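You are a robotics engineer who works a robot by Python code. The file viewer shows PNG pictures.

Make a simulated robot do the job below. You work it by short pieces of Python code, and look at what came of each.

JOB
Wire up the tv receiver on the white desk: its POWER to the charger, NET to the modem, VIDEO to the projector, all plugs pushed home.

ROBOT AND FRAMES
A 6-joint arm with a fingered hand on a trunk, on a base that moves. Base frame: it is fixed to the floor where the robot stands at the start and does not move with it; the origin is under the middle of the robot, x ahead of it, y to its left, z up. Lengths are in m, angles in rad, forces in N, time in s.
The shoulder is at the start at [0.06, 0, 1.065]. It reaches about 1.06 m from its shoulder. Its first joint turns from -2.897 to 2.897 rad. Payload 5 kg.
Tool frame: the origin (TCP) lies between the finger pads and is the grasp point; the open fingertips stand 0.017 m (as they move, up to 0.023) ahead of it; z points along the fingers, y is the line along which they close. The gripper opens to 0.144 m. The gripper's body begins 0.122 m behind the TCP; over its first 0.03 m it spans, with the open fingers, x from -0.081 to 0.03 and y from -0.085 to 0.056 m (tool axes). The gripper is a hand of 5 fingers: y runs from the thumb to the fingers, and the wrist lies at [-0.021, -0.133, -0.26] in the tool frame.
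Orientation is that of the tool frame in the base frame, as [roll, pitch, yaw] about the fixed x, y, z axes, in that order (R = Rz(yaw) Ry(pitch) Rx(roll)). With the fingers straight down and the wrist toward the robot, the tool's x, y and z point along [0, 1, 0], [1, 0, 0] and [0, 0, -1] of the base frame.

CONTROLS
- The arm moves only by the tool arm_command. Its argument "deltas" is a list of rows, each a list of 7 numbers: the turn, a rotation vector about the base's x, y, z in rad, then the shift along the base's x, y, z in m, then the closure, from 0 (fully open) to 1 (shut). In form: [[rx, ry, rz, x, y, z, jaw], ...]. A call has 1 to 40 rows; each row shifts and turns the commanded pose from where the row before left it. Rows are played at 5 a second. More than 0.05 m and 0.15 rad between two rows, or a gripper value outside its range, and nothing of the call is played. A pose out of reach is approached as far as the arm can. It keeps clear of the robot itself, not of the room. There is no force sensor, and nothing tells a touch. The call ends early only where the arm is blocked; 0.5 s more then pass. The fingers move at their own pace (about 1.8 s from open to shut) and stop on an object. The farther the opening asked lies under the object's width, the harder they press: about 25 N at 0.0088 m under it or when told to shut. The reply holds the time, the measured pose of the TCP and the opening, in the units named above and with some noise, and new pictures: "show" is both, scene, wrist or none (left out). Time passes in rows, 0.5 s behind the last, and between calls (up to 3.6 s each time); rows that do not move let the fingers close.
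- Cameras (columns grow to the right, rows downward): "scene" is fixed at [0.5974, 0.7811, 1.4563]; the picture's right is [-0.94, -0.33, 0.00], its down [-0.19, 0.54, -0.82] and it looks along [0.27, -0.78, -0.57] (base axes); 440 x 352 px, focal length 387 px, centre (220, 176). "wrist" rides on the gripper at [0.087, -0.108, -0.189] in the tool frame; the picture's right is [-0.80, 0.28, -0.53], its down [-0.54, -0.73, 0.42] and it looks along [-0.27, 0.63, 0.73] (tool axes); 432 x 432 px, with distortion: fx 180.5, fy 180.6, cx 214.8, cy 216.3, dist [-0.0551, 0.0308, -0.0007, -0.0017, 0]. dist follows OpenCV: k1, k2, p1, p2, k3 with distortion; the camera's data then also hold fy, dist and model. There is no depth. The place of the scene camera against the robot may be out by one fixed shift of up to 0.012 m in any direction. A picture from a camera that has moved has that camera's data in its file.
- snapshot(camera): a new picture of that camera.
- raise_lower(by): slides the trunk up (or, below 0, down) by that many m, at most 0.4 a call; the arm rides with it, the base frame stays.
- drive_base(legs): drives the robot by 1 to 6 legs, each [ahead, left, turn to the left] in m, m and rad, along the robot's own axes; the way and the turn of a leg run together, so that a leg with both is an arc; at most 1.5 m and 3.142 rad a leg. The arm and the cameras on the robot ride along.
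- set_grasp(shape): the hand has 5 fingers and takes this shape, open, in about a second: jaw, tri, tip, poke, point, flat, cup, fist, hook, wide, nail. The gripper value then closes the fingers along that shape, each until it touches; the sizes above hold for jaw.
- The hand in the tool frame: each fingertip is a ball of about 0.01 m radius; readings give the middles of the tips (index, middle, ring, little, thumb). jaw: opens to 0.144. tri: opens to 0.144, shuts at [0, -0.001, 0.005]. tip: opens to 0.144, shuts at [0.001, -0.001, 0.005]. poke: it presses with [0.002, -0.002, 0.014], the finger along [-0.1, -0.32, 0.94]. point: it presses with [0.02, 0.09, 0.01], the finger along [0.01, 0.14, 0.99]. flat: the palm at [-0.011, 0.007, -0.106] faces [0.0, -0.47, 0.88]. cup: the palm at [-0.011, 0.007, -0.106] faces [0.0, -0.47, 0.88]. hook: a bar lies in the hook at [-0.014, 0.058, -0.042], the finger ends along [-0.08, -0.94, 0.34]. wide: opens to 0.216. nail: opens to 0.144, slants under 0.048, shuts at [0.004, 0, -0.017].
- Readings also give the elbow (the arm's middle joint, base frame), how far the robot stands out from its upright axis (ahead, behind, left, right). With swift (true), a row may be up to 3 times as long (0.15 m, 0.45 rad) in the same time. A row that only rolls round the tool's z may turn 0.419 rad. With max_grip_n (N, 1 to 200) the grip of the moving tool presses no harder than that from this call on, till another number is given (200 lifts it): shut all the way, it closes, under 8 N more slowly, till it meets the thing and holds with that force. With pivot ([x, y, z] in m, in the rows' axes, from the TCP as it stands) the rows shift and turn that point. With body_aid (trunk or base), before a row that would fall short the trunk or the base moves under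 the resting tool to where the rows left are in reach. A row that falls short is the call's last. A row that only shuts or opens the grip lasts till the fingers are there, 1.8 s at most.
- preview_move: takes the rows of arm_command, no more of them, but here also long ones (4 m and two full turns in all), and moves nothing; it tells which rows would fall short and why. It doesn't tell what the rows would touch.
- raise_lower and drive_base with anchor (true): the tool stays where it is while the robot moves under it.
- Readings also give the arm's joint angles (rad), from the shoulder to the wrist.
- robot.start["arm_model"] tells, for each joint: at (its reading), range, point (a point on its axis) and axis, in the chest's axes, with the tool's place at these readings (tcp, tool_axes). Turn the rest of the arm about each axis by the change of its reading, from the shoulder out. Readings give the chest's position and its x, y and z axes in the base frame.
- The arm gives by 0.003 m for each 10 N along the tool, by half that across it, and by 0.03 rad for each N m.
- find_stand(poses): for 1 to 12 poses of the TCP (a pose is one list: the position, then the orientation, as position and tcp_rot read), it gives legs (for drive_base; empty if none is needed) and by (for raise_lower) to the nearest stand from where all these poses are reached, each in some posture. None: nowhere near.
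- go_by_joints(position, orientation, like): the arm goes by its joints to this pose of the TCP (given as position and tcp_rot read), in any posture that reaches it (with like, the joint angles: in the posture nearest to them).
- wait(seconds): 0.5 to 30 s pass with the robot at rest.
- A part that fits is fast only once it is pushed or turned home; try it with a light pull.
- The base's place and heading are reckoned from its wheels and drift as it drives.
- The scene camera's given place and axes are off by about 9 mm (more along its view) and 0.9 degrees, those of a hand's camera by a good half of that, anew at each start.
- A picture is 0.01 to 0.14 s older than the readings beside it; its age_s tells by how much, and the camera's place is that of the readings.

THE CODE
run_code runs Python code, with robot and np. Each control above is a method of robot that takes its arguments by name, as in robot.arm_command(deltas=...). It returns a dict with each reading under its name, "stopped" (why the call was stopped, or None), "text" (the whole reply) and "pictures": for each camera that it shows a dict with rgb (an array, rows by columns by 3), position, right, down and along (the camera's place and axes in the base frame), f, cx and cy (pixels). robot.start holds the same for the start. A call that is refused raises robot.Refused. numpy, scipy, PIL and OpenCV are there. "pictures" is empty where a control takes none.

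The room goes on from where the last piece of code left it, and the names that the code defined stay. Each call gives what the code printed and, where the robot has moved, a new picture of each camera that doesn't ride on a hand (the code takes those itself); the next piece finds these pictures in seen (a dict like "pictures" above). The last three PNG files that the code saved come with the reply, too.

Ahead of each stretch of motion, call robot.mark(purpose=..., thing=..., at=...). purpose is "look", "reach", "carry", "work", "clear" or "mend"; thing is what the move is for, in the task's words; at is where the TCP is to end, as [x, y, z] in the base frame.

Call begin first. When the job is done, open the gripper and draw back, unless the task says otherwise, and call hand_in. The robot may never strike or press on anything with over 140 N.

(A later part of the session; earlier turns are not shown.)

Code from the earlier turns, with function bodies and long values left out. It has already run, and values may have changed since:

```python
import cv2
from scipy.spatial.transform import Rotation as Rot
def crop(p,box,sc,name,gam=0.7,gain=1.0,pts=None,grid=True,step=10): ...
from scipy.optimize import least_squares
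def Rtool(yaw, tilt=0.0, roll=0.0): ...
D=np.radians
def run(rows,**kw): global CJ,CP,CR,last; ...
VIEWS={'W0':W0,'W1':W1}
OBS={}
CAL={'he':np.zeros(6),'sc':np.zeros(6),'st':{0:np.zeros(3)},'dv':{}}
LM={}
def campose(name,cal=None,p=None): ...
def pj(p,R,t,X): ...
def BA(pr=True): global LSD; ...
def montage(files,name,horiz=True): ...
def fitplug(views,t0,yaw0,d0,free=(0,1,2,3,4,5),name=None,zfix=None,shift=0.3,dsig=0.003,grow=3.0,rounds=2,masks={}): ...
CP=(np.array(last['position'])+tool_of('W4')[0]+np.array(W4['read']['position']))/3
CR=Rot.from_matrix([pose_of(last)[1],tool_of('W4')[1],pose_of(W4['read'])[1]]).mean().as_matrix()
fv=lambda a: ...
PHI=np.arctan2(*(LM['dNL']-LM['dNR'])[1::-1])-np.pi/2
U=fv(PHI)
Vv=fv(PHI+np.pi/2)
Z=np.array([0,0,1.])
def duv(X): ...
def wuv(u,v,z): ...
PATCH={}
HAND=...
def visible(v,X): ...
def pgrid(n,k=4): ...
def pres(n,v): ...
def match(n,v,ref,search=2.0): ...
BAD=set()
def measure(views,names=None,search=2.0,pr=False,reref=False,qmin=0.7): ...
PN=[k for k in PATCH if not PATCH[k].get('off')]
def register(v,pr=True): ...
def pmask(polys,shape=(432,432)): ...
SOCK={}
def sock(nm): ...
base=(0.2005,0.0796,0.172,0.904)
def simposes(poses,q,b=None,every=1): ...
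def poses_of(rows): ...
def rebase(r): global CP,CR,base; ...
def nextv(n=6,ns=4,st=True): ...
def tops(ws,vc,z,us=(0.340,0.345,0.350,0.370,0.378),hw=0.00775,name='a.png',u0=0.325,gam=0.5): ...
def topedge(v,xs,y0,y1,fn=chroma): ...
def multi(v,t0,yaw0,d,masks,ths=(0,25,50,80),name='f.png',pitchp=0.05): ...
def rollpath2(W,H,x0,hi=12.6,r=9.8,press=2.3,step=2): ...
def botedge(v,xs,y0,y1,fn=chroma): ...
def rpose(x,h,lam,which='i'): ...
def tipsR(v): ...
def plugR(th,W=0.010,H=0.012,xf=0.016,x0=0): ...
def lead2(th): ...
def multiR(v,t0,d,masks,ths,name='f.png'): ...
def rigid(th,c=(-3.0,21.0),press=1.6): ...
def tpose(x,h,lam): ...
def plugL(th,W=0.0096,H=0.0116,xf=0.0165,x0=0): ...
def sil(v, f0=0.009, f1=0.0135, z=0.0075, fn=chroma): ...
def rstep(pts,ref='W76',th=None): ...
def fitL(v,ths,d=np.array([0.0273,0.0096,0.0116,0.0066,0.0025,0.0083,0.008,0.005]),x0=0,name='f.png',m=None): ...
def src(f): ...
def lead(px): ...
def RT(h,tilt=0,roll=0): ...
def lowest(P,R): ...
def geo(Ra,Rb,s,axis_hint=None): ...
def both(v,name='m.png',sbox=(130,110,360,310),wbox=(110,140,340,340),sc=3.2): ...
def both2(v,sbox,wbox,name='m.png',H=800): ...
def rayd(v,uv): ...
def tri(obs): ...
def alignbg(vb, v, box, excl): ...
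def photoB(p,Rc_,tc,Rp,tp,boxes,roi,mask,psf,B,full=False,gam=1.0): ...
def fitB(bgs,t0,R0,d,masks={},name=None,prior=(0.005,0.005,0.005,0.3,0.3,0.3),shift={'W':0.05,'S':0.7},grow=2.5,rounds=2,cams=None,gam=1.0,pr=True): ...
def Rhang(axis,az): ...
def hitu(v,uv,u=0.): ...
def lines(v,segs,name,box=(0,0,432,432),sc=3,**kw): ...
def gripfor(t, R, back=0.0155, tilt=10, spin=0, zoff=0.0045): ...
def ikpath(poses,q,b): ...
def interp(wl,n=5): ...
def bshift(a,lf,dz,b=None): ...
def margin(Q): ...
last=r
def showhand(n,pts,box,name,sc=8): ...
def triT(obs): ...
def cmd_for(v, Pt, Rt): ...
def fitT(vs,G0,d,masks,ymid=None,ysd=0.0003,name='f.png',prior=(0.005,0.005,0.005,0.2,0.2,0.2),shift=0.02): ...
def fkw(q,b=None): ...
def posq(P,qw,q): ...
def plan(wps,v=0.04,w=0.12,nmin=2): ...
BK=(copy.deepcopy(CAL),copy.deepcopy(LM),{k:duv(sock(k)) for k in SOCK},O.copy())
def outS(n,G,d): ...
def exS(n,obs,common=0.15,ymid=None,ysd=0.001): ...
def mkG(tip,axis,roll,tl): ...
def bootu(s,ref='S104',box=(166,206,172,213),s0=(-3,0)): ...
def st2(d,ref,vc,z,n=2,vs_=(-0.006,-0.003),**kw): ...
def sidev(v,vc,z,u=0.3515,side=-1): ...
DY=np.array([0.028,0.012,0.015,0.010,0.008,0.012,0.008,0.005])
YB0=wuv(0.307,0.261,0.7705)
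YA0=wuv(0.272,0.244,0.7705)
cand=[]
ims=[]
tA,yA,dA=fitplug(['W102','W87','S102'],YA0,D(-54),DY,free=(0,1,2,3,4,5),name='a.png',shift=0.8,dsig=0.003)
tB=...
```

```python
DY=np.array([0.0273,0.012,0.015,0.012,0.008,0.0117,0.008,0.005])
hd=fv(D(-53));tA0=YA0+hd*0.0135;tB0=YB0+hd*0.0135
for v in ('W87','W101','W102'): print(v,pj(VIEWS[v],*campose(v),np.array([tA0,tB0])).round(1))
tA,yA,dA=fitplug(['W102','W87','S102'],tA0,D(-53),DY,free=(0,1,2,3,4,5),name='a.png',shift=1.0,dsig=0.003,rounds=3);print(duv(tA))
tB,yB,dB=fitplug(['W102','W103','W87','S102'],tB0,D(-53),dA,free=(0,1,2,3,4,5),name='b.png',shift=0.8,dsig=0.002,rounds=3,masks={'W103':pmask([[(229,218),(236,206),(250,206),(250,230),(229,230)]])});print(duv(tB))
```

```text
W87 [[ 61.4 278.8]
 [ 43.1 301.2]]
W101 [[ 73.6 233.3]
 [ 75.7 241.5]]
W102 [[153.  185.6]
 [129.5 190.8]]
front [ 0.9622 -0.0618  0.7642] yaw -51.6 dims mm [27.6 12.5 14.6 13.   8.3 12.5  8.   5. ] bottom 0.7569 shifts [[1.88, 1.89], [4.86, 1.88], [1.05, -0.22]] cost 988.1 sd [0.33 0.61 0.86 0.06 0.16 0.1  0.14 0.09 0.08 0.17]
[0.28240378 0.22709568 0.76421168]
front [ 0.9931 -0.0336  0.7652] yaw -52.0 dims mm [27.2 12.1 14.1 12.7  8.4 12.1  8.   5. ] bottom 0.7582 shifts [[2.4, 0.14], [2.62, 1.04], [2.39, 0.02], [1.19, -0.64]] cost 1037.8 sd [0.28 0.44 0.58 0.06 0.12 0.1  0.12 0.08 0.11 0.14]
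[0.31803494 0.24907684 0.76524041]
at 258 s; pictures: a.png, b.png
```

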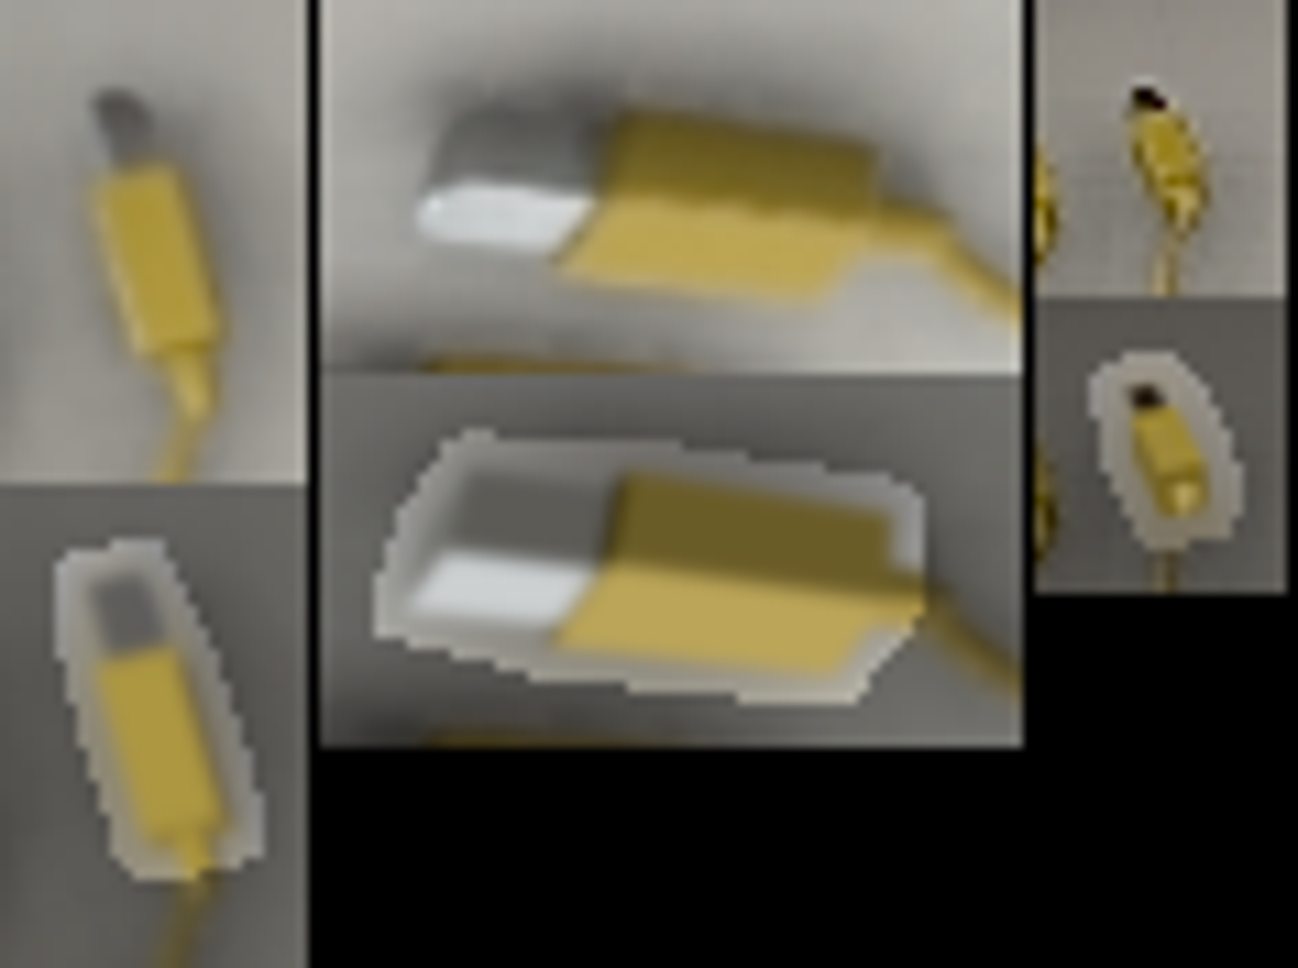

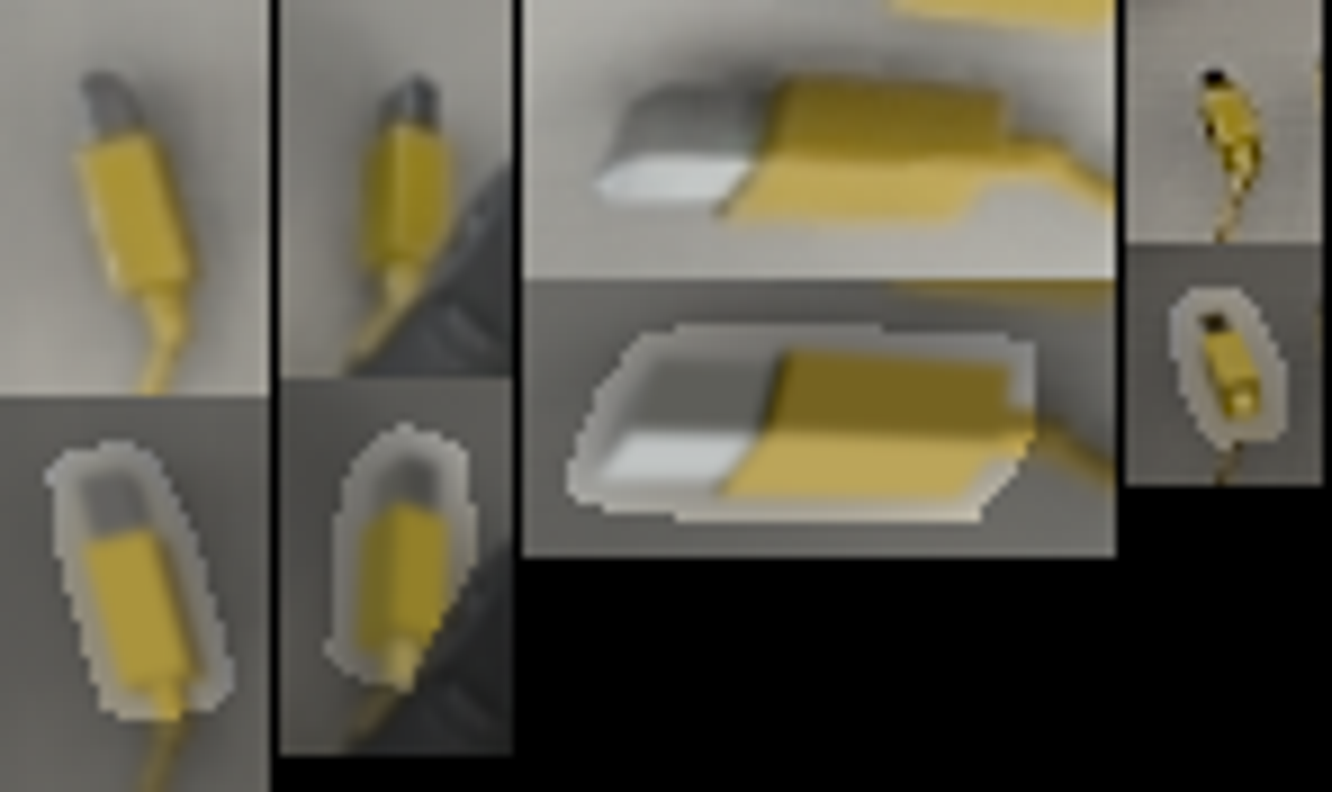

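```python
DY=np.array([0.0273,0.0122,0.0143,0.0127,0.0082,0.0119,0.008,0.005])
ZV=0.763
tB,yB,_=fitplug(['W102','W103','W21','S102'],tB0,D(-52.5),DY,free=(),zfix=ZV,shift=0.3,masks={'W103':pmask([[(229,218),(236,206),(250,206),(250,230),(229,230)]])});print(duv(tB))
tA,yA,_=fitplug(['W102','S102'],tA0,D(-52.5),DY,free=(),zfix=ZV,shift=0.3);print(duv(tA),((tA-tB)@np.c_[fv(yB),fv(yB+np.pi/2)]*1000).round(1))
def pickposes(t,y,tilt):
    c=t-fv(y)*0.0165;l=fv(y+np.pi/2)
    return [(c+l*a+Z*b,Rtool(y,D(tilt),D(r))) for a,b,r in [(-0.008,0.045,0),(-0.008,0.02,0),(0.003,0.016,7),(0.013,0.008,0)]]
def inspose(nm,tilt,back=0.017): return [(sock(nm)-U*(back+0.045)+Z*0.015,Rtool(PHI+D(12),D(tilt),D(15))),(sock(nm)-U*back+Z*0.005,Rtool(PHI+D(3),D(tilt),D(-3)))]
qd=np.array([0.3,0.7,0,1.2,-1.0,1.2,1.2])
def bat(u,v,z,h=None):
    p=wuv(u,v,0);return (p[0],p[1],base[2] if h is None else h,z)
print('now',duv(np.array([base[0],base[1],0])))
import itertools
def evalstand(b,sets):
    out=[]
    for ps in sets:
        Q,E=ikpath(ps,qd,b);out.append((E.max(),Q[:,3].min(),Q[:,3].max(),Q[:,5].min(),Q[:,5].max(),np.abs(Q[:,4]).max(),Q[:,1].max()))
    return np.array(out)
sets=[pickposes(tB,yB,8),pickposes(tA,yA,12),inspose('net',8),inspose('lan',14)]
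for u,vv,z in itertools.product((-0.42,-0.34),(0.3,0.45,0.6,0.75,0.82),(0.9,1.05,1.17)):
    o=evalstand(bat(u,vv,z),sets)
    if o[:,0].max()<0.02: print((u,vv,z),'e',o[:,0].round(3),'elbow min',o[:,1].round(2),'bend max',o[:,4].round(2),'bend min',o[:,3].min().round(2))
```

```text
front [ 0.9891 -0.0333  0.7702] yaw -53.3 dims mm [27.3 12.2 14.3 12.7  8.2 11.9  8.   5. ] bottom 0.763 shifts [[1.02, -0.38], [-0.17, 0.3], [-0.15, 0.31], [0.12, 0.34]] cost 535.7 sd [0.26 0.35 1.   0.07]
[0.31407956 0.25009621 0.77015   ]
front [ 0.9573 -0.0586  0.7702] yaw -53.3 dims mm [27.3 12.2 14.3 12.7  8.2 11.9  8.   5. ] bottom 0.763 shifts [[0.5, -0.15], [-0.01, 0.38]] cost 230.8 sd [0.35 0.46 1.   0.1 ]
[0.27815289 0.2311285  0.77015   ] [  1.3 -40.6]
now [-0.40324406  0.81218874  0.        ]
(-0.42, 0.3, 0.9) e [0.02  0.    0.    0.008] elbow min [0.42 0.7  1.09 0.21] bend max [2.86 2.58 1.64 2.24] bend min 1.33
(-0.42, 0.3, 1.05) e [0.007 0.    0.    0.   ] elbow min [0.21 0.8  1.18 0.31] bend max [2.67 2.16 1.4  1.99] bend min 1.01
(-0.42, 0.3, 1.17) e [0.016 0.    0.    0.007] elbow min [0.03 0.67 1.11 0.21] bend max [2.4  2.01 1.28 1.85] bend min 0.82
(-0.42, 0.45, 0.9) e [0.015 0.    0.    0.   ] elbow min [0.26 0.7  1.21 1.01] bend max [2.86 2.4  1.41 1.71] bend min 1.21
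(-0.42, 0.45, 1.05) e [0.007 0.    0.    0.   ] elbow min [0.21 0.81 1.3  1.1 ] bend max [2.5  2.03 1.19 1.47] bend min 0.89
(-0.42, 0.45, 1.17) e [0.015 0.    0.    0.   ] elbow min [0.03 0.67 1.24 1.02] bend max [2.27 1.9  1.07 1.35] bend min 0.7
(-0.34, 0.3, 0.9) e [0. 0. 0. 0.] elbow min [0.98 1.25 1.47 0.95] bend max [2.44 2.24 1.53 1.95] bend min 1.22
(-0.34, 0.3, 1.05) e [0. 0. 0. 0.] elbow min [1.06 1.31 1.55 1.04] bend max [2.01 1.85 1.28 1.69] bend min 0.89
(-0.34, 0.3, 1.17) e [0. 0. 0. 0.] elbow min [0.98 1.23 1.49 0.96] bend max [1.84 1.66 1.15 1.56] bend min 0.68
(-0.34, 0.45, 0.9) e [0. 0. 0. 0.] elbow min [0.99 1.25 1.58 1.4 ] bend max [2.29 2.09 1.3  1.61] bend min 1.09
(-0.34, 0.45, 1.05) e [0. 0. 0. 0.] elbow min [1.07 1.31 1.65 1.47] bend max [1.91 1.75 1.07 1.36] bend min 0.75
(-0.34, 0.45, 1.17) e [0. 0. 0. 0.] elbow min [0.99 1.23 1.6  1.41] bend max [1.75 1.57 0.96 1.23] bend min 0.55
(-0.34, 0.6, 0.9) e [0. 0. 0. 0.] elbow min [0.75 1.06 1.52 1.62] bend max [2.27 2.02 1.11 1.35] bend min 1.04
(-0.34, 0.6, 1.05) e [0. 0. 0. 0.] elbow min [0.86 1.13 1.6  1.69] bend max [1.92 1.71 0.9  1.12] bend min 0.7
(-0.34, 0.6, 1.17) e [0. 0. 0. 0.] elbow min [0.74 1.05 1.55 1.63] bend max [1.79 1.56 0.81 1.01] bend min 0.5
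(-0.34, 0.75, 1.05) e [0.013 0.    0.    0.   ] elbow min [0.03 0.65 1.36 1.75] bend max [2.19 1.82 0.79 0.92] bend min 0.58
at 258 s; pictures: none, as the robot has not moved
```

```python
DK=np.array([0.0273,0.0105,0.0175,0.008,0.005,0.014,0.008,0.005])
tK1,yK1,dK1=fitplug(['W102','S102'],wuv(0.110,0.094,ZV+0.0088),D(-93),DK,free=(0,1,2,3),zfix=ZV,shift=0.4,name='a.png',rounds=3);print(duv(tK1))
tK2,yK2,dK2=fitplug(['W102','S102'],wuv(0.071,0.104,ZV+0.0088),D(-93),DK,free=(0,1,2,3),zfix=ZV,shift=0.4,name='b.png',rounds=3);print(duv(tK2),((tK2-tK1)@np.c_[fv(yK1),fv(yK1+np.pi/2)]*1000).round(1))
montage(['a.png','b.png'],'m.png')
sets2=sets+[pickposes(tK1,yK1,8),pickposes(tK2,yK2,12),inspose('vid',8),inspose('pvid',14)]
for u,vv,z in itertools.product((-0.35,-0.33),(0.35,0.42,0.5,0.55),(0.9,1.0)):
    o=evalstand(bat(u,vv,z),sets2)
    print((u,vv,z),'e',o[:,0].max().round(3),'elbow min',o[:,1].round(2),'bend max',o[:,4].round(2),'q5',o[:,5].max().round(2))
```

```text
front [ 0.8159 -0.2229  0.771 ] yaw -98.0 dims mm [28.9 12.5 16.1  8.6  5.  14.   8.   5. ] bottom 0.763 shifts [[1.13, 0.02], [-1.94, -0.32]] cost 389.5 sd [0.4  0.84 1.04 0.12 0.41 0.25 0.59 0.38]
[0.10884932 0.09579234 0.77104341]
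front [ 0.7752 -0.2166  0.7729] yaw -98.0 dims mm [27.8 11.5 19.9  8.7  5.  14.   8.   5. ] bottom 0.763 shifts [[0.09, -0.11], [0.1, -0.13]] cost 338.2 sd [0.32 0.82 1.03 0.1  0.33 0.24 0.53 0.37]
[0.07008132 0.10954198 0.77293493] [ -0.6 -41.1]
(-0.35, 0.35, 0.9) e 0.0 elbow min [0.94 1.21 1.48 1.09 1.46 1.64 1.52 1.64] bend max [2.42 2.21 1.46 1.83 2.26 2.18 1.37 1.08] q5 1.3
(-0.35, 0.35, 1.0) e 0.0 elbow min [1.02 1.28 1.55 1.16 1.52 1.69 1.59 1.7 ] bend max [2.12 1.95 1.29 1.65 1.96 1.87 1.21 0.94] q5 1.26
(-0.35, 0.42, 0.9) e 0.0 elbow min [0.94 1.21 1.53 1.29 1.33 1.52 1.54 1.6 ] bend max [2.35 2.14 1.35 1.68 2.31 2.2  1.27 0.99] q5 1.3
(-0.35, 0.42, 1.0) e 0.0 elbow min [1.02 1.27 1.6  1.36 1.39 1.58 1.61 1.66] bend max [2.07 1.89 1.19 1.5  2.01 1.9  1.12 0.85] q5 1.25
(-0.35, 0.5, 0.9) e 0.0 elbow min [0.87 1.16 1.54 1.45 1.11 1.34 1.51 1.49] bend max [2.31 2.09 1.24 1.52 2.4  2.24 1.17 0.92] q5 1.33
(-0.35, 0.5, 1.0) e 0.0 elbow min [0.96 1.22 1.6  1.52 1.18 1.4  1.58 1.58] bend max [2.04 1.85 1.09 1.36 2.09 1.96 1.02 0.77] q5 1.21
(-0.35, 0.55, 0.9) e 0.0 elbow min [0.79 1.09 1.52 1.53 0.91 1.2  1.48 1.37] bend max [2.3  2.07 1.18 1.44 2.49 2.28 1.12 0.95] q5 1.36
(-0.35, 0.55, 1.0) e 0.0 elbow min [0.88 1.16 1.59 1.59 1.   1.26 1.54 1.47] bend max [2.04 1.84 1.03 1.28 2.17 2.   0.97 0.73] q5 1.21
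(-0.33, 0.35, 0.9) e 0.0 elbow min [1.07 1.32 1.57 1.18 1.54 1.71 1.6  1.72] bend max [2.34 2.16 1.44 1.81 2.22 2.15 1.35 1.06] q5 1.27
(-0.33, 0.35, 1.0) e 0.0 elbow min [1.15 1.38 1.63 1.25 1.6  1.76 1.67 1.78] bend max [2.05 1.9  1.27 1.63 1.92 1.84 1.19 0.91] q5 1.28
(-0.33, 0.42, 0.9) e 0.0 elbow min [1.07 1.31 1.61 1.37 1.41 1.6  1.62 1.68] bend max [2.27 2.09 1.33 1.66 2.26 2.16 1.25 0.96] q5 1.25
(-0.33, 0.42, 1.0) e 0.0 elbow min [1.14 1.37 1.68 1.44 1.47 1.65 1.69 1.74] bend max [2.   1.84 1.17 1.48 1.96 1.86 1.09 0.83] q5 1.27
(-0.33, 0.5, 0.9) e 0.0 elbow min [1.01 1.26 1.62 1.53 1.2  1.42 1.59 1.56] bend max [2.23 2.03 1.22 1.51 2.33 2.19 1.15 0.89] q5 1.27
(-0.33, 0.5, 1.0) e 0.0 elbow min [1.09 1.32 1.68 1.59 1.26 1.48 1.66 1.65] bend max [1.97 1.8  1.06 1.34 2.04 1.91 0.99 0.74] q5 1.23
(-0.33, 0.55, 0.9) e 0.0 elbow min [0.94 1.2  1.6  1.61 1.02 1.28 1.56 1.44] bend max [2.21 2.01 1.16 1.42 2.41 2.23 1.09 0.91] q5 1.3
(-0.33, 0.55, 1.0) e 0.0 elbow min [1.02 1.26 1.67 1.67 1.1  1.34 1.62 1.54] bend max [1.96 1.78 1.   1.26 2.11 1.95 0.94 0.7 ] q5 1.22
at 258 s; pictures: m.png
```

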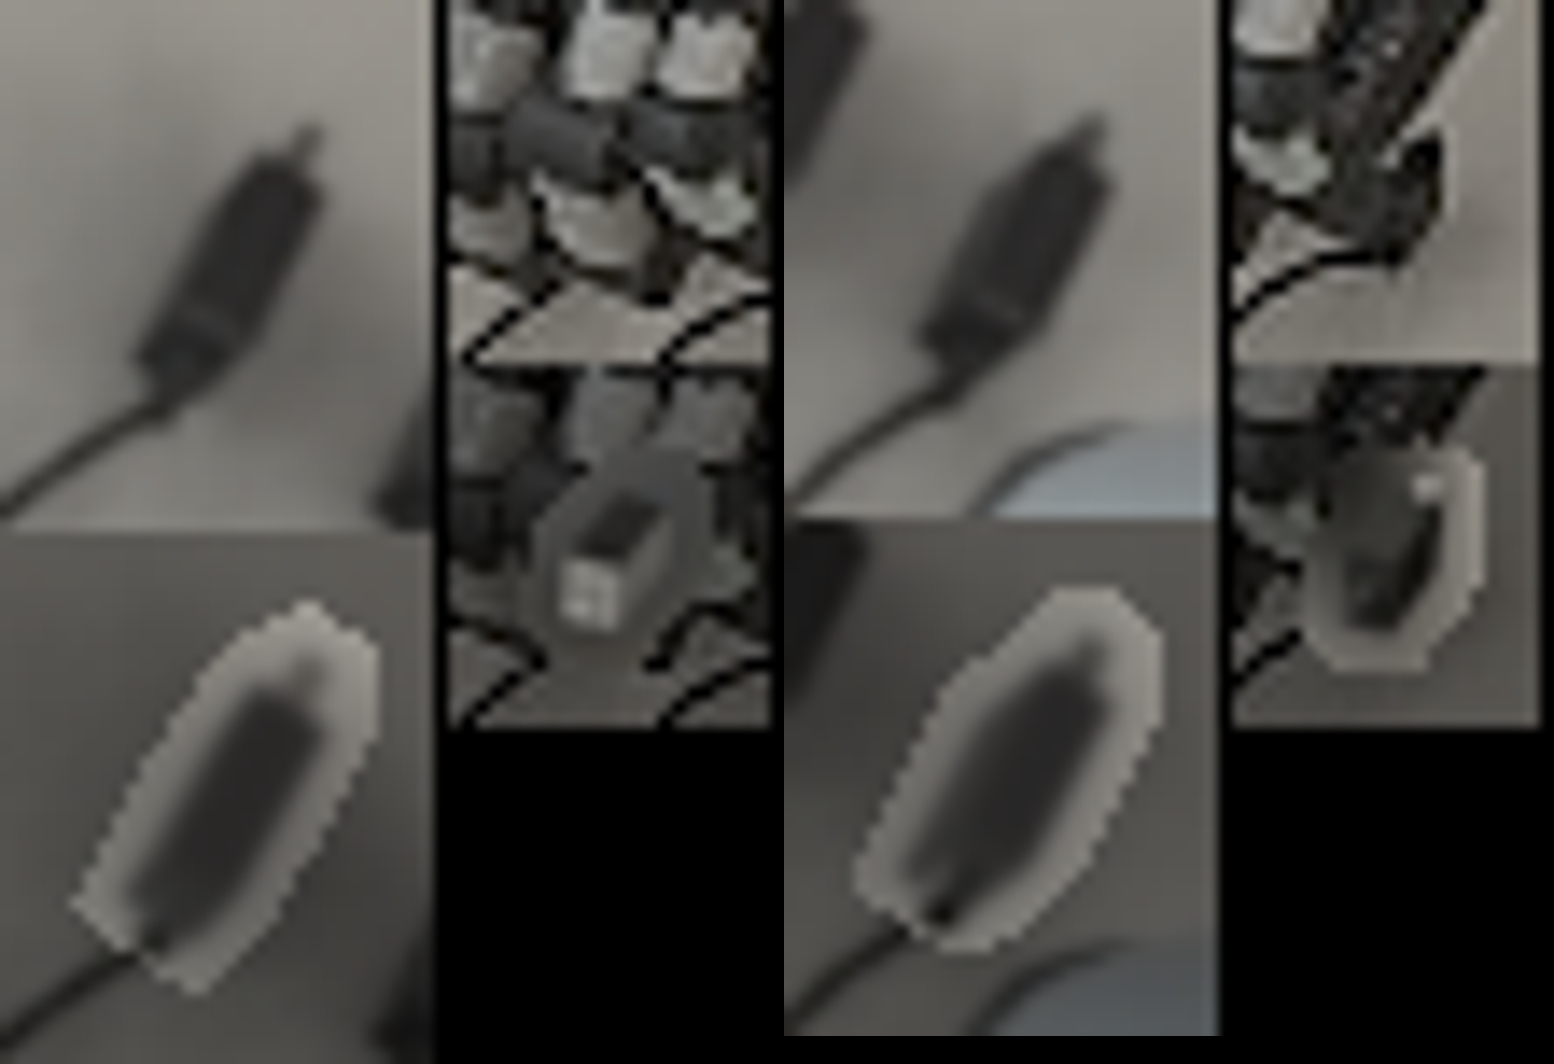

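```python
P0=CP.copy();Pk=wuv(0.235,0.535,0.875);Rk=Rtool(PHI+D(-28),D(8),0)
robot.mark(purpose='clear',thing='power lead plug at the charger',at=Pk.tolist())
run([[0,0,0,*(U*0.0008),0.81]],max_grip_n=10)
rows=plan([(P0+Z*0.022-U*0.005,CR,0.81,0.012),(P0+Z*0.055-U*0.05+Vv*0.012,geo(CR,Rk,0.35),0.85),(Pk,Rk,0.89)],v=0.035,w=0.12);print(len(rows));simposes(poses_of(rows),np.array(last['joint angles']),every=4)
run(rows)
v=nextv(8,8);register(v)
tops([v],0.4859,0.7989,us=(0.345,0.3507,0.376,0.378),hw=0.00775,name='a.png');tops([v],0.389,0.7987,us=(0.345,0.3507,0.376,0.378),hw=0.0058,name='b.png');montage(['a.png','b.png'],'m.png',horiz=False)
crop(VIEWS[v],(0,0,432,432),2.5,'w.png',step=20)
```

```text
t 259.5 stop None pos [0.9873 0.2117 0.7973] err mm [ 0.1 -0.7  0. ] rot err [0.0003 0.0035 0.0006] open 0.0287
  idx [0.0006, 0.0239, 0.0066] thumb [0.0004, -0.0249, 0.0044] q [0.274, 0.693, 0.0, 1.223, -1.031, 1.134, 1.325] chest [0.1835, 0.3896, 0.9027]
8
   [0.357 0.491 0.801] [ 0.28  0.7   0.    1.21 -1.03  1.15  1.32] 0.0
   [0.291 0.509 0.859] [ 0.25  0.55  0.    1.29 -1.11  1.43  1.39] 0.0
   [0.235 0.535 0.875] [ 0.21  0.48  0.    1.35 -1.18  1.7   1.51] 0.0
t 261.8 stop None pos [0.8595 0.232  0.8736] err mm [ 0.8 -0.  -1.4] rot err [-0.0051  0.0022  0.    ] open 0.0195
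  idx [0.0015, 0.0097, 0.0033] thumb [0.001, -0.0114, 0.0013] q [0.209, 0.476, 0.0, 1.361, -1.185, 1.693, 1.517] chest [0.1828, 0.3898, 0.9027]
W128 n 13 rms 0.165 dv [-1.5 -1.7 -0.7  0.4 -1.2 -0.3] TCP [0.8608 0.2272 0.8748] vs cmd [ 2.1 -4.8 -0.2] [-0.0044  0.0007 -0.0026]
at 262 s; pictures: scene, m.png, w.png
```

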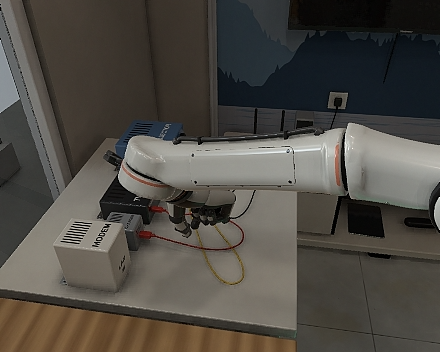

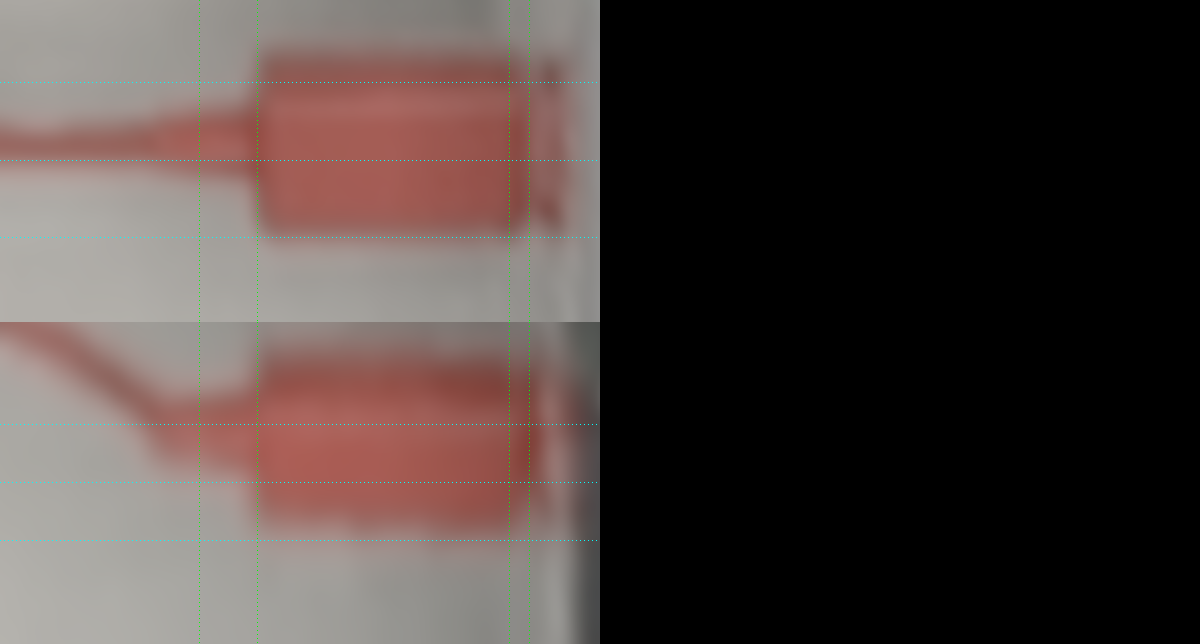

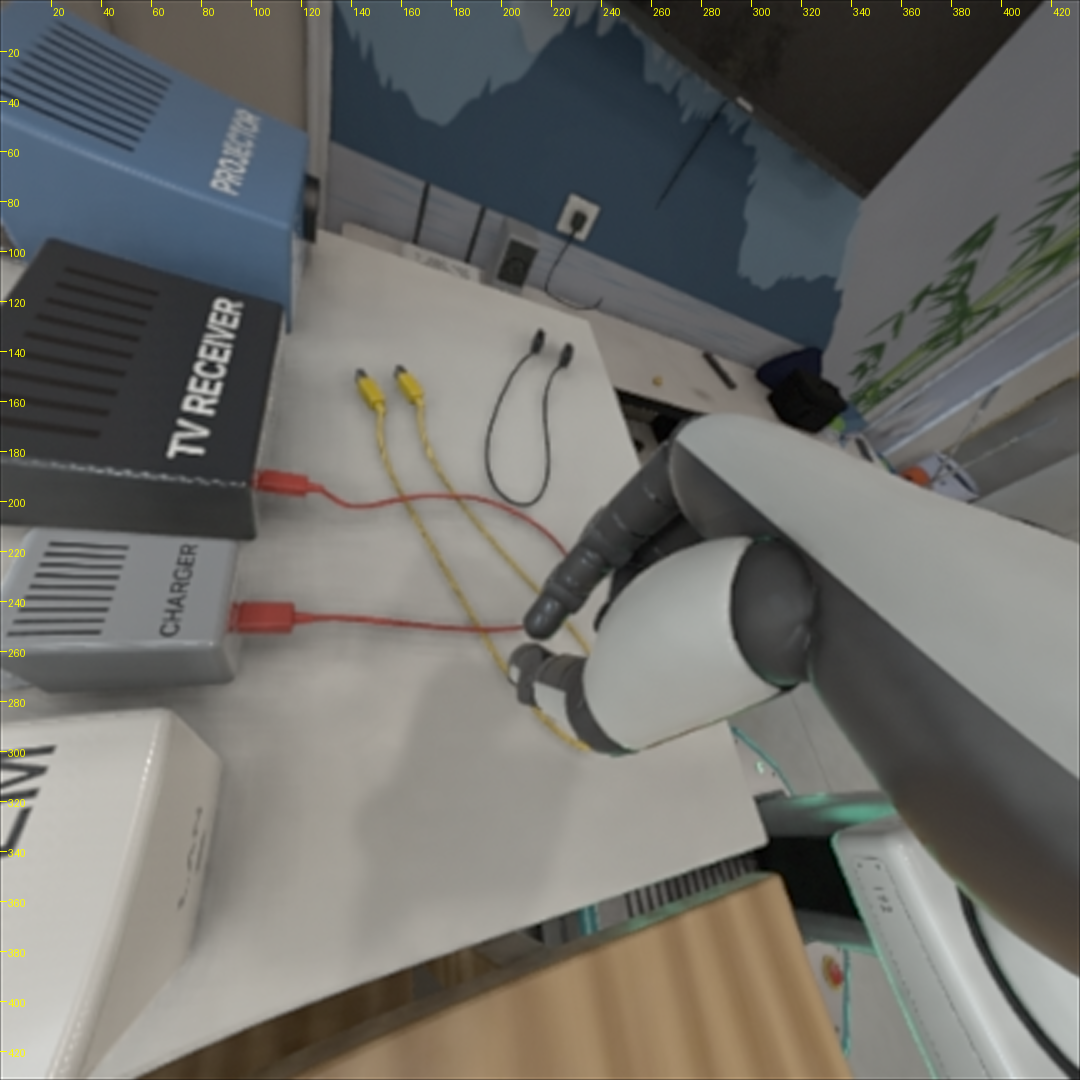

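```python
for a,b in [((278,83),(319,29)),((263,72),(310,14)),((254,73),(296,17))]:
    Xq,e=tri([('W88',a),('W92',b)]);print(duv(Xq).round(3),e)
print(last['stands out'] if 'stands out' in last else [k for k in last])
print(robot.find_stand(poses=[[*CP,*Rot.from_matrix(CR).as_euler('xyz')]])['text'][:200])
```

```text
[-0.299  0.684  0.721] [np.float64(1.1), np.float64(1.1)]
[-0.295  0.615  0.689] [np.float64(0.2), np.float64(0.2)]
[-0.286  0.613  0.672] [np.float64(0.6), np.float64(0.6)]
[0.769, 0.319, 0.319, 0.325]
legs: []
by: 0.1
at 262 s; pictures: scene
```

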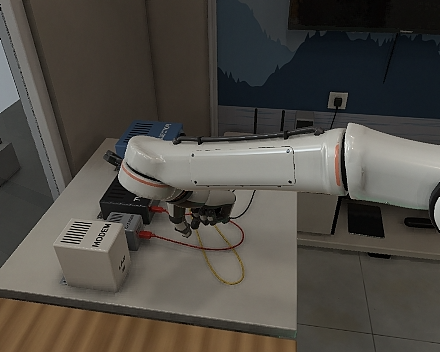

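```python
h=base[2];dd=wuv(-0.335,0.48,0)[:2]-np.array(base[:2]);leg=[dd@fv(h)[:2],dd@fv(h+np.pi/2)[:2],0.0];print(leg)
robot.mark(purpose='reach',thing='network lead plug',at=(tB+Z*0.02).tolist())
r=robot.drive_base(legs=[leg]);last=r;print(r['stopped'],r['robot x, y, heading'],r['chest position'],r['clock'])
rebase(r);STAND=4;CAL['st'][4]=CAL['st'][3].copy()
v=nextv(8,8);print(v,duv(CP),duv(np.array([base[0],base[1],0])))
measure([v],names=PN,search=5);BA(False);register(v);print(CAL['st'])
crop(VIEWS[v],(0,0,432,432),2.5,'w.png',step=20)
```

```text
[np.float64(0.07104984812741524), np.float64(-0.3312939331046918), 0.0]
None [0.3049, 0.0827, 0.177] [0.3078, 0.0766, 0.9037] 263.8
W129 [0.30069149 0.20987244 0.8727    ] [-0.33707854  0.48403187  0.        ]
code37:7: RuntimeWarning: Mean of empty slice.
  if pr: print(v,'n',len(n),'rms',np.sqrt((res**2).mean()).round(3),'dv',(CAL['dv'][v]*1000).round(1),'TCP',P.round(4),'vs cmd',((P-CP)*1000).round(1),Rot.from_matrix(R@CR.T).as_rotvec().round(4))
numpy/_core/_methods.py:144: RuntimeWarning: invalid value encountered in scalar divide
  ret = ret.dtype.type(ret / rcount)
Traceback (most recent call last):
  File "code288", line 6, in <module>
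    measure([v],names=PN,search=5);BA(False);register(v);print(CAL['st'])
                                             ~~~~~~~~^^^
  File "code37", line 7, in register
    if pr: print(v,'n',len(n),'rms',np.sqrt((res**2).mean()).round(3),'dv',(CAL['dv'][v]*1000).round(1),'TCP',P.round(4),'vs cmd',((P-CP)*1000).round(1),Rot.from_matrix(R@CR.T).as_rotvec().round(4))
                                                                            ~~~~~~~~~^^^
KeyError: 'W129'
at 264 s; pictures: scene
```

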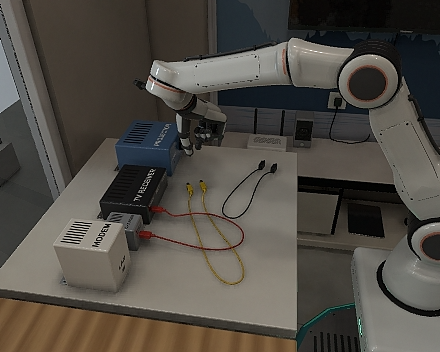

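```python
v='W129';pts=pj(VIEWS[v],*campose(v),np.array([LM[k] for k in PN]+[tB,tA,tK1,tK2]))
crop(VIEWS[v],(0,0,432,432),2.8,'w.png',step=20,pts=pts);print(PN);print([(k,round(pres(k,v),2),visible(v,pgrid(k))) for k in PN]);print(src(visible))
```

```text
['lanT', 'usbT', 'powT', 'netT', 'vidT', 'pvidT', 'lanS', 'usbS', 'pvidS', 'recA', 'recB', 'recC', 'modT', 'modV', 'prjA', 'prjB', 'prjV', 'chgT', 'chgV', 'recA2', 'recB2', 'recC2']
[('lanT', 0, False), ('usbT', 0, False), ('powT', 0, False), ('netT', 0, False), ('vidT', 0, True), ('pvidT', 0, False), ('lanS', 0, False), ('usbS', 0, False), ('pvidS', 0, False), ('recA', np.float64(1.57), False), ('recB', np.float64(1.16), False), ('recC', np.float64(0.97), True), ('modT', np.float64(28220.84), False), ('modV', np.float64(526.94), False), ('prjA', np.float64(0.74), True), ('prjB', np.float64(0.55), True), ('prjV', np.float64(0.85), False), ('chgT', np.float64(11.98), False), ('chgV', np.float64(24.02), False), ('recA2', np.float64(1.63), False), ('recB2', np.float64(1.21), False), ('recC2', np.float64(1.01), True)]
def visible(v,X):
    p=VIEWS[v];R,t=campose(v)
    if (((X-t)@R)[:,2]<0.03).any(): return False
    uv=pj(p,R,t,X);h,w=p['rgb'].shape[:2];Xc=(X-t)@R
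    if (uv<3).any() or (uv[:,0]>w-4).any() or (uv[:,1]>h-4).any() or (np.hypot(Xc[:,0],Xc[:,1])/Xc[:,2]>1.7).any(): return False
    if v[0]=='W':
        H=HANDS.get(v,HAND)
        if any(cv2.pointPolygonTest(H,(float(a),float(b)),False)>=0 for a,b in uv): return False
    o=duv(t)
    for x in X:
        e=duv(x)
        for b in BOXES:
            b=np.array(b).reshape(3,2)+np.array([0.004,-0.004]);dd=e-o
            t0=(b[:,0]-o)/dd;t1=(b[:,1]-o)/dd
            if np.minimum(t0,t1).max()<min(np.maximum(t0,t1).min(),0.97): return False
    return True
at 264 s; pictures: w.png
```

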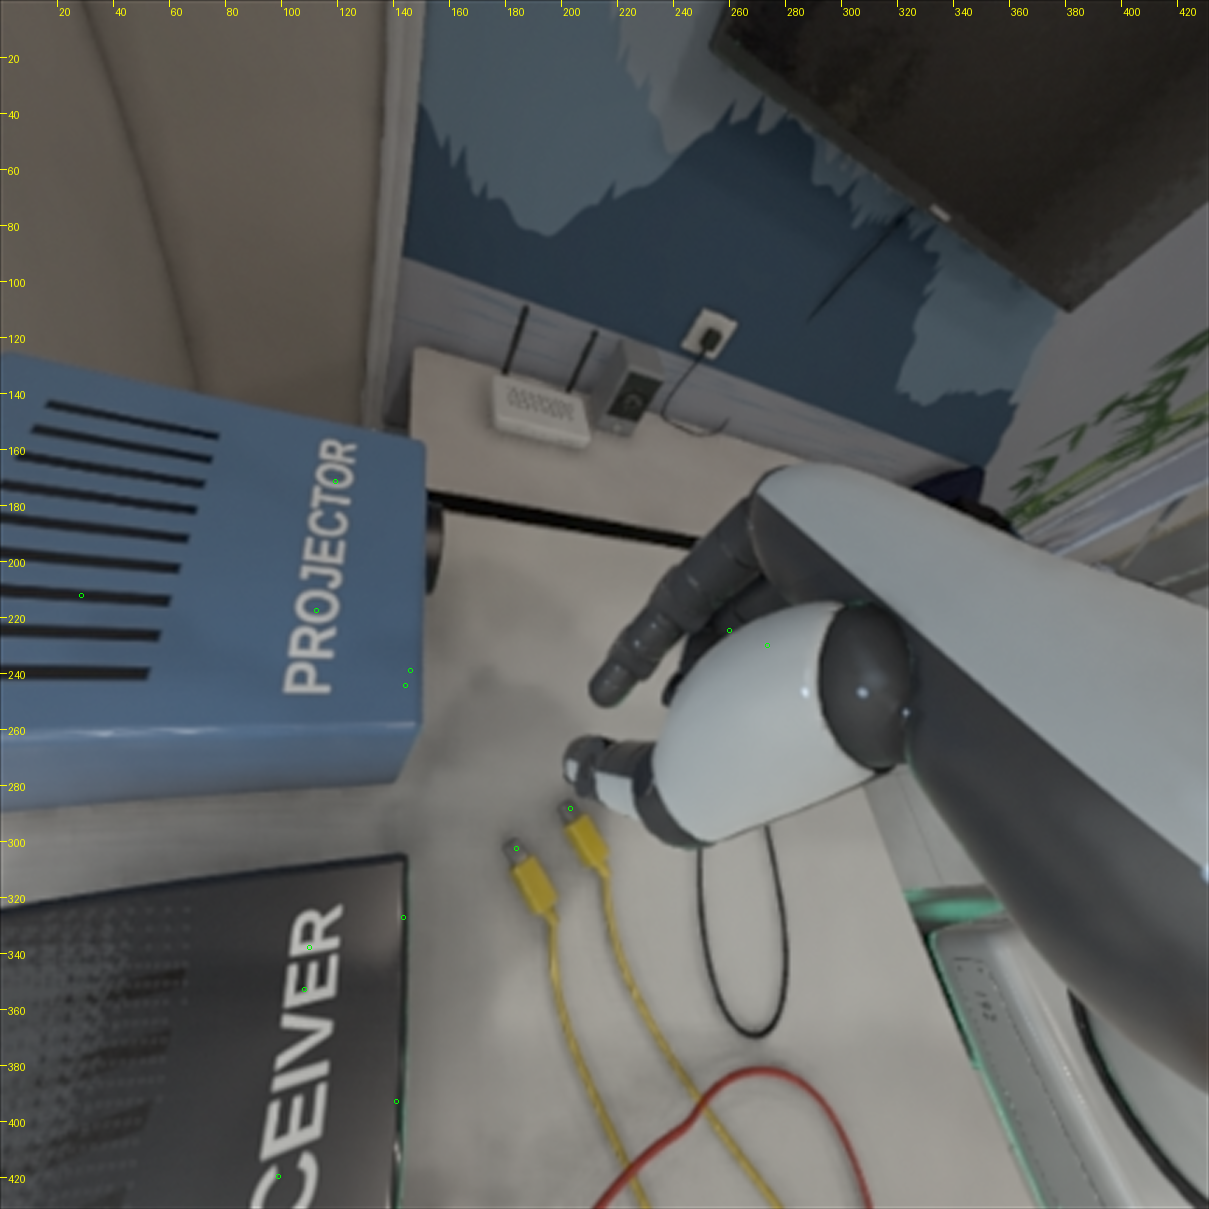

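```python
def fst(x):
    CAL['st'][4]=np.array([x[0],x[1],CAL['st'][3][2]]);return (pj(VIEWS[v],*campose(v),np.array([tB,tA]))-[[186.2,308.2],[205.2,292.8]]).ravel()
s=least_squares(fst,np.zeros(2),x_scale=0.001);print(s.x,s.fun)
measure([v],names=PN,search=4,pr=False);print([k for k in OBS if v in OBS[k]]);BA(False);register(v);print(CAL['st'])
print({k:((duv(sock(k))-BK[2][k])*1000).round(2) for k in SOCK})
tB,yB,dB=fitplug(['W129','W102','W103','S129'],tB,yB,DY,free=(0,1,2,3),zfix=ZV,shift=0.3,dsig=0.001,name='a.png',masks={'W103':pmask([[(229,218),(236,206),(250,206),(250,230),(229,230)]])});print(duv(tB))
tA,yA,dA=fitplug(['W129','W102','S129'],tA,yA,DY,free=(0,1,2,3),zfix=ZV,shift=0.3,dsig=0.001,name='b.png');print(duv(tA))
```

```text
[ 0.00438814 -0.00310348] [-0.21962755 -0.16285123  0.24356185  0.17137561]
[]
Traceback (most recent call last):
  File "code290", line 4, in <module>
    measure([v],names=PN,search=4,pr=False);print([k for k in OBS if v in OBS[k]]);BA(False);register(v);print(CAL['st'])
                                                                                             ~~~~~~~~^^^
  File "code37", line 7, in register
    if pr: print(v,'n',len(n),'rms',np.sqrt((res**2).mean()).round(3),'dv',(CAL['dv'][v]*1000).round(1),'TCP',P.round(4),'vs cmd',((P-CP)*1000).round(1),Rot.from_matrix(R@CR.T).as_rotvec().round(4))
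                                                                            ~~~~~~~~~^^^
KeyError: 'W129'
at 264 s; pictures: none, as the robot has not moved
```

```python
print(src(match));print(src(pres));print(src(pgrid))
for k in ['recC','prjA','prjB','recC2','prjV','recB']:
    print(k,PATCH[k]['ref'],(k,v) in BAD,visible(v,pgrid(k)),match(k,v,PATCH[k]['ref'],4),pj(VIEWS[v],*campose(v),LM[k]))
```

```text
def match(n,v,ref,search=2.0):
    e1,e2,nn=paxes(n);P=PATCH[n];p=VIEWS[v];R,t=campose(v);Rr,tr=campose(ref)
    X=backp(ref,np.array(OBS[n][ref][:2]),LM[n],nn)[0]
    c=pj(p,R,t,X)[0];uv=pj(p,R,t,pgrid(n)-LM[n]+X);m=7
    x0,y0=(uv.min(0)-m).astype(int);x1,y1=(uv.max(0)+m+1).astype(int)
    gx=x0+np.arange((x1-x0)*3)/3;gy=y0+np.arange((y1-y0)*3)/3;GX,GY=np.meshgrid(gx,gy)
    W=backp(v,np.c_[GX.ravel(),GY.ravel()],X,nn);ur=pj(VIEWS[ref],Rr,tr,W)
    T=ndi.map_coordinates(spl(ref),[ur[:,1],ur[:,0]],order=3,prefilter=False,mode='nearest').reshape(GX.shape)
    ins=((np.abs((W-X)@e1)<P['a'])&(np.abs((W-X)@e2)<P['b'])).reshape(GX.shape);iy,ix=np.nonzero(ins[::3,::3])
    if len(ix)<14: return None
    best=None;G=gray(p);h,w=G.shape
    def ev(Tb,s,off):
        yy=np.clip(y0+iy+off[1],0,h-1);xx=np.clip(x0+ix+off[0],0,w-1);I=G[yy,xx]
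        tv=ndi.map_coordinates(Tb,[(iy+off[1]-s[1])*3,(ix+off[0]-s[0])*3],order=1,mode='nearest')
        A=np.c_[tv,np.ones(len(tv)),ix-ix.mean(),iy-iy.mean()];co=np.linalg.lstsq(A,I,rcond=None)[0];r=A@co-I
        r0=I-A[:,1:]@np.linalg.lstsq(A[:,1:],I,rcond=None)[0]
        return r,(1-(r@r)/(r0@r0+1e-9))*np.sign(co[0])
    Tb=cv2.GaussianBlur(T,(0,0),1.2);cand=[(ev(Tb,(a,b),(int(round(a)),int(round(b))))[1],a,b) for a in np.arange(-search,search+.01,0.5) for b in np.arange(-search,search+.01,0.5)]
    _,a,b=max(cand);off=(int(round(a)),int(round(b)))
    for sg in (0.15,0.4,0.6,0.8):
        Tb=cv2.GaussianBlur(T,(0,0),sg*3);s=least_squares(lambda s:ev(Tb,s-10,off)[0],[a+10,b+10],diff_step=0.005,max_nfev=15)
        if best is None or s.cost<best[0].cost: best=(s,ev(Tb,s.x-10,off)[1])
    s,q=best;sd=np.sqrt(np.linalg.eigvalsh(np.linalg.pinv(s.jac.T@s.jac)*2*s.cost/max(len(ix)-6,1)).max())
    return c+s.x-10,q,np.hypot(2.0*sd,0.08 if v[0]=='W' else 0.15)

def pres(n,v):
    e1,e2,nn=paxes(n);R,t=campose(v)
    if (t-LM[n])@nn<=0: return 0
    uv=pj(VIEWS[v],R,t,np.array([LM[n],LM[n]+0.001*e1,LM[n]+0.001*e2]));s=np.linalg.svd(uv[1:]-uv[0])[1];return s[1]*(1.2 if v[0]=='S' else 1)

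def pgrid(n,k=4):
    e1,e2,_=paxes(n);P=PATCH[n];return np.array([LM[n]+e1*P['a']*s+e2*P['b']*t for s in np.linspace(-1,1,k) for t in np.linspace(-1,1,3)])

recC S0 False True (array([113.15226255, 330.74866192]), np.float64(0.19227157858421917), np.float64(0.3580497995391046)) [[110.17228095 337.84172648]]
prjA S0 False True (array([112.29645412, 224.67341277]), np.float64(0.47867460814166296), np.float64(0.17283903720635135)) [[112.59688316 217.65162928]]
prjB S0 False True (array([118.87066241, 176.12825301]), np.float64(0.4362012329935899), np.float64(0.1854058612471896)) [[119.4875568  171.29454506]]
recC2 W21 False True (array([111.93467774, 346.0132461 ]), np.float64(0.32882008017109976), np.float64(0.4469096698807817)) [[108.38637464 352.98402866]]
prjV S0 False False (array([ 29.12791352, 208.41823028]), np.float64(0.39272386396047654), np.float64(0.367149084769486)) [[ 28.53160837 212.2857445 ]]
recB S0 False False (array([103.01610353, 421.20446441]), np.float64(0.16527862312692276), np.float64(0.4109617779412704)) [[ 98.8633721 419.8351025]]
at 264 s; pictures: none, as the robot has not moved
```

```python
fst(np.array([0.00438814,-0.00310348]))
for k in ['recC','prjA','prjB','recC2']:
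    print(k,match(k,v,PATCH[k]['ref'],4),pj(VIEWS[v],*campose(v),LM[k]))
pts=pj(VIEWS[v],*campose(v),np.array([LM[k] for k in ['recC','prjA','prjB','recC2','recB']]+[tB,tA]+[wuv(0.378,0.244,0.827),wuv(0.378,0.198,0.862),wuv(0.378,0.03,0.862),wuv(0.378,0.198,0.763)]))
crop(VIEWS[v],(60,140,240,432),3.5,'a.png',step=20,pts=pts)
w='W128';crop(VIEWS[w],(40,30,200,200),6,'b.png',step=20,pts=pj(VIEWS[w],*campose(w),np.array([LM[k] for k in ['recC','prjA','prjB','recC2','recB']]+[tB,tA])));montage(['a.png','b.png'],'m.png')
```

```text
recC (array([111.29223276, 348.30752419]), np.float64(0.5788780123589015), np.float64(0.16107439441353388)) [[112.38559691 347.38761874]]
prjA (array([112.37548732, 224.52750785]), np.float64(0.4849808347613461), np.float64(0.17341745569596154)) [[114.01463551 224.3641314 ]]
prjB (array([118.86400245, 176.32309233]), np.float64(0.45296344960781676), np.float64(0.18253179937250477)) [[120.47206617 176.35045836]]
recC2 (array([109.76104173, 363.86077224]), np.float64(0.5681356774794057), np.float64(0.2609148992464825)) [[110.64300443 363.19900605]]
at 264 s; pictures: m.png
```

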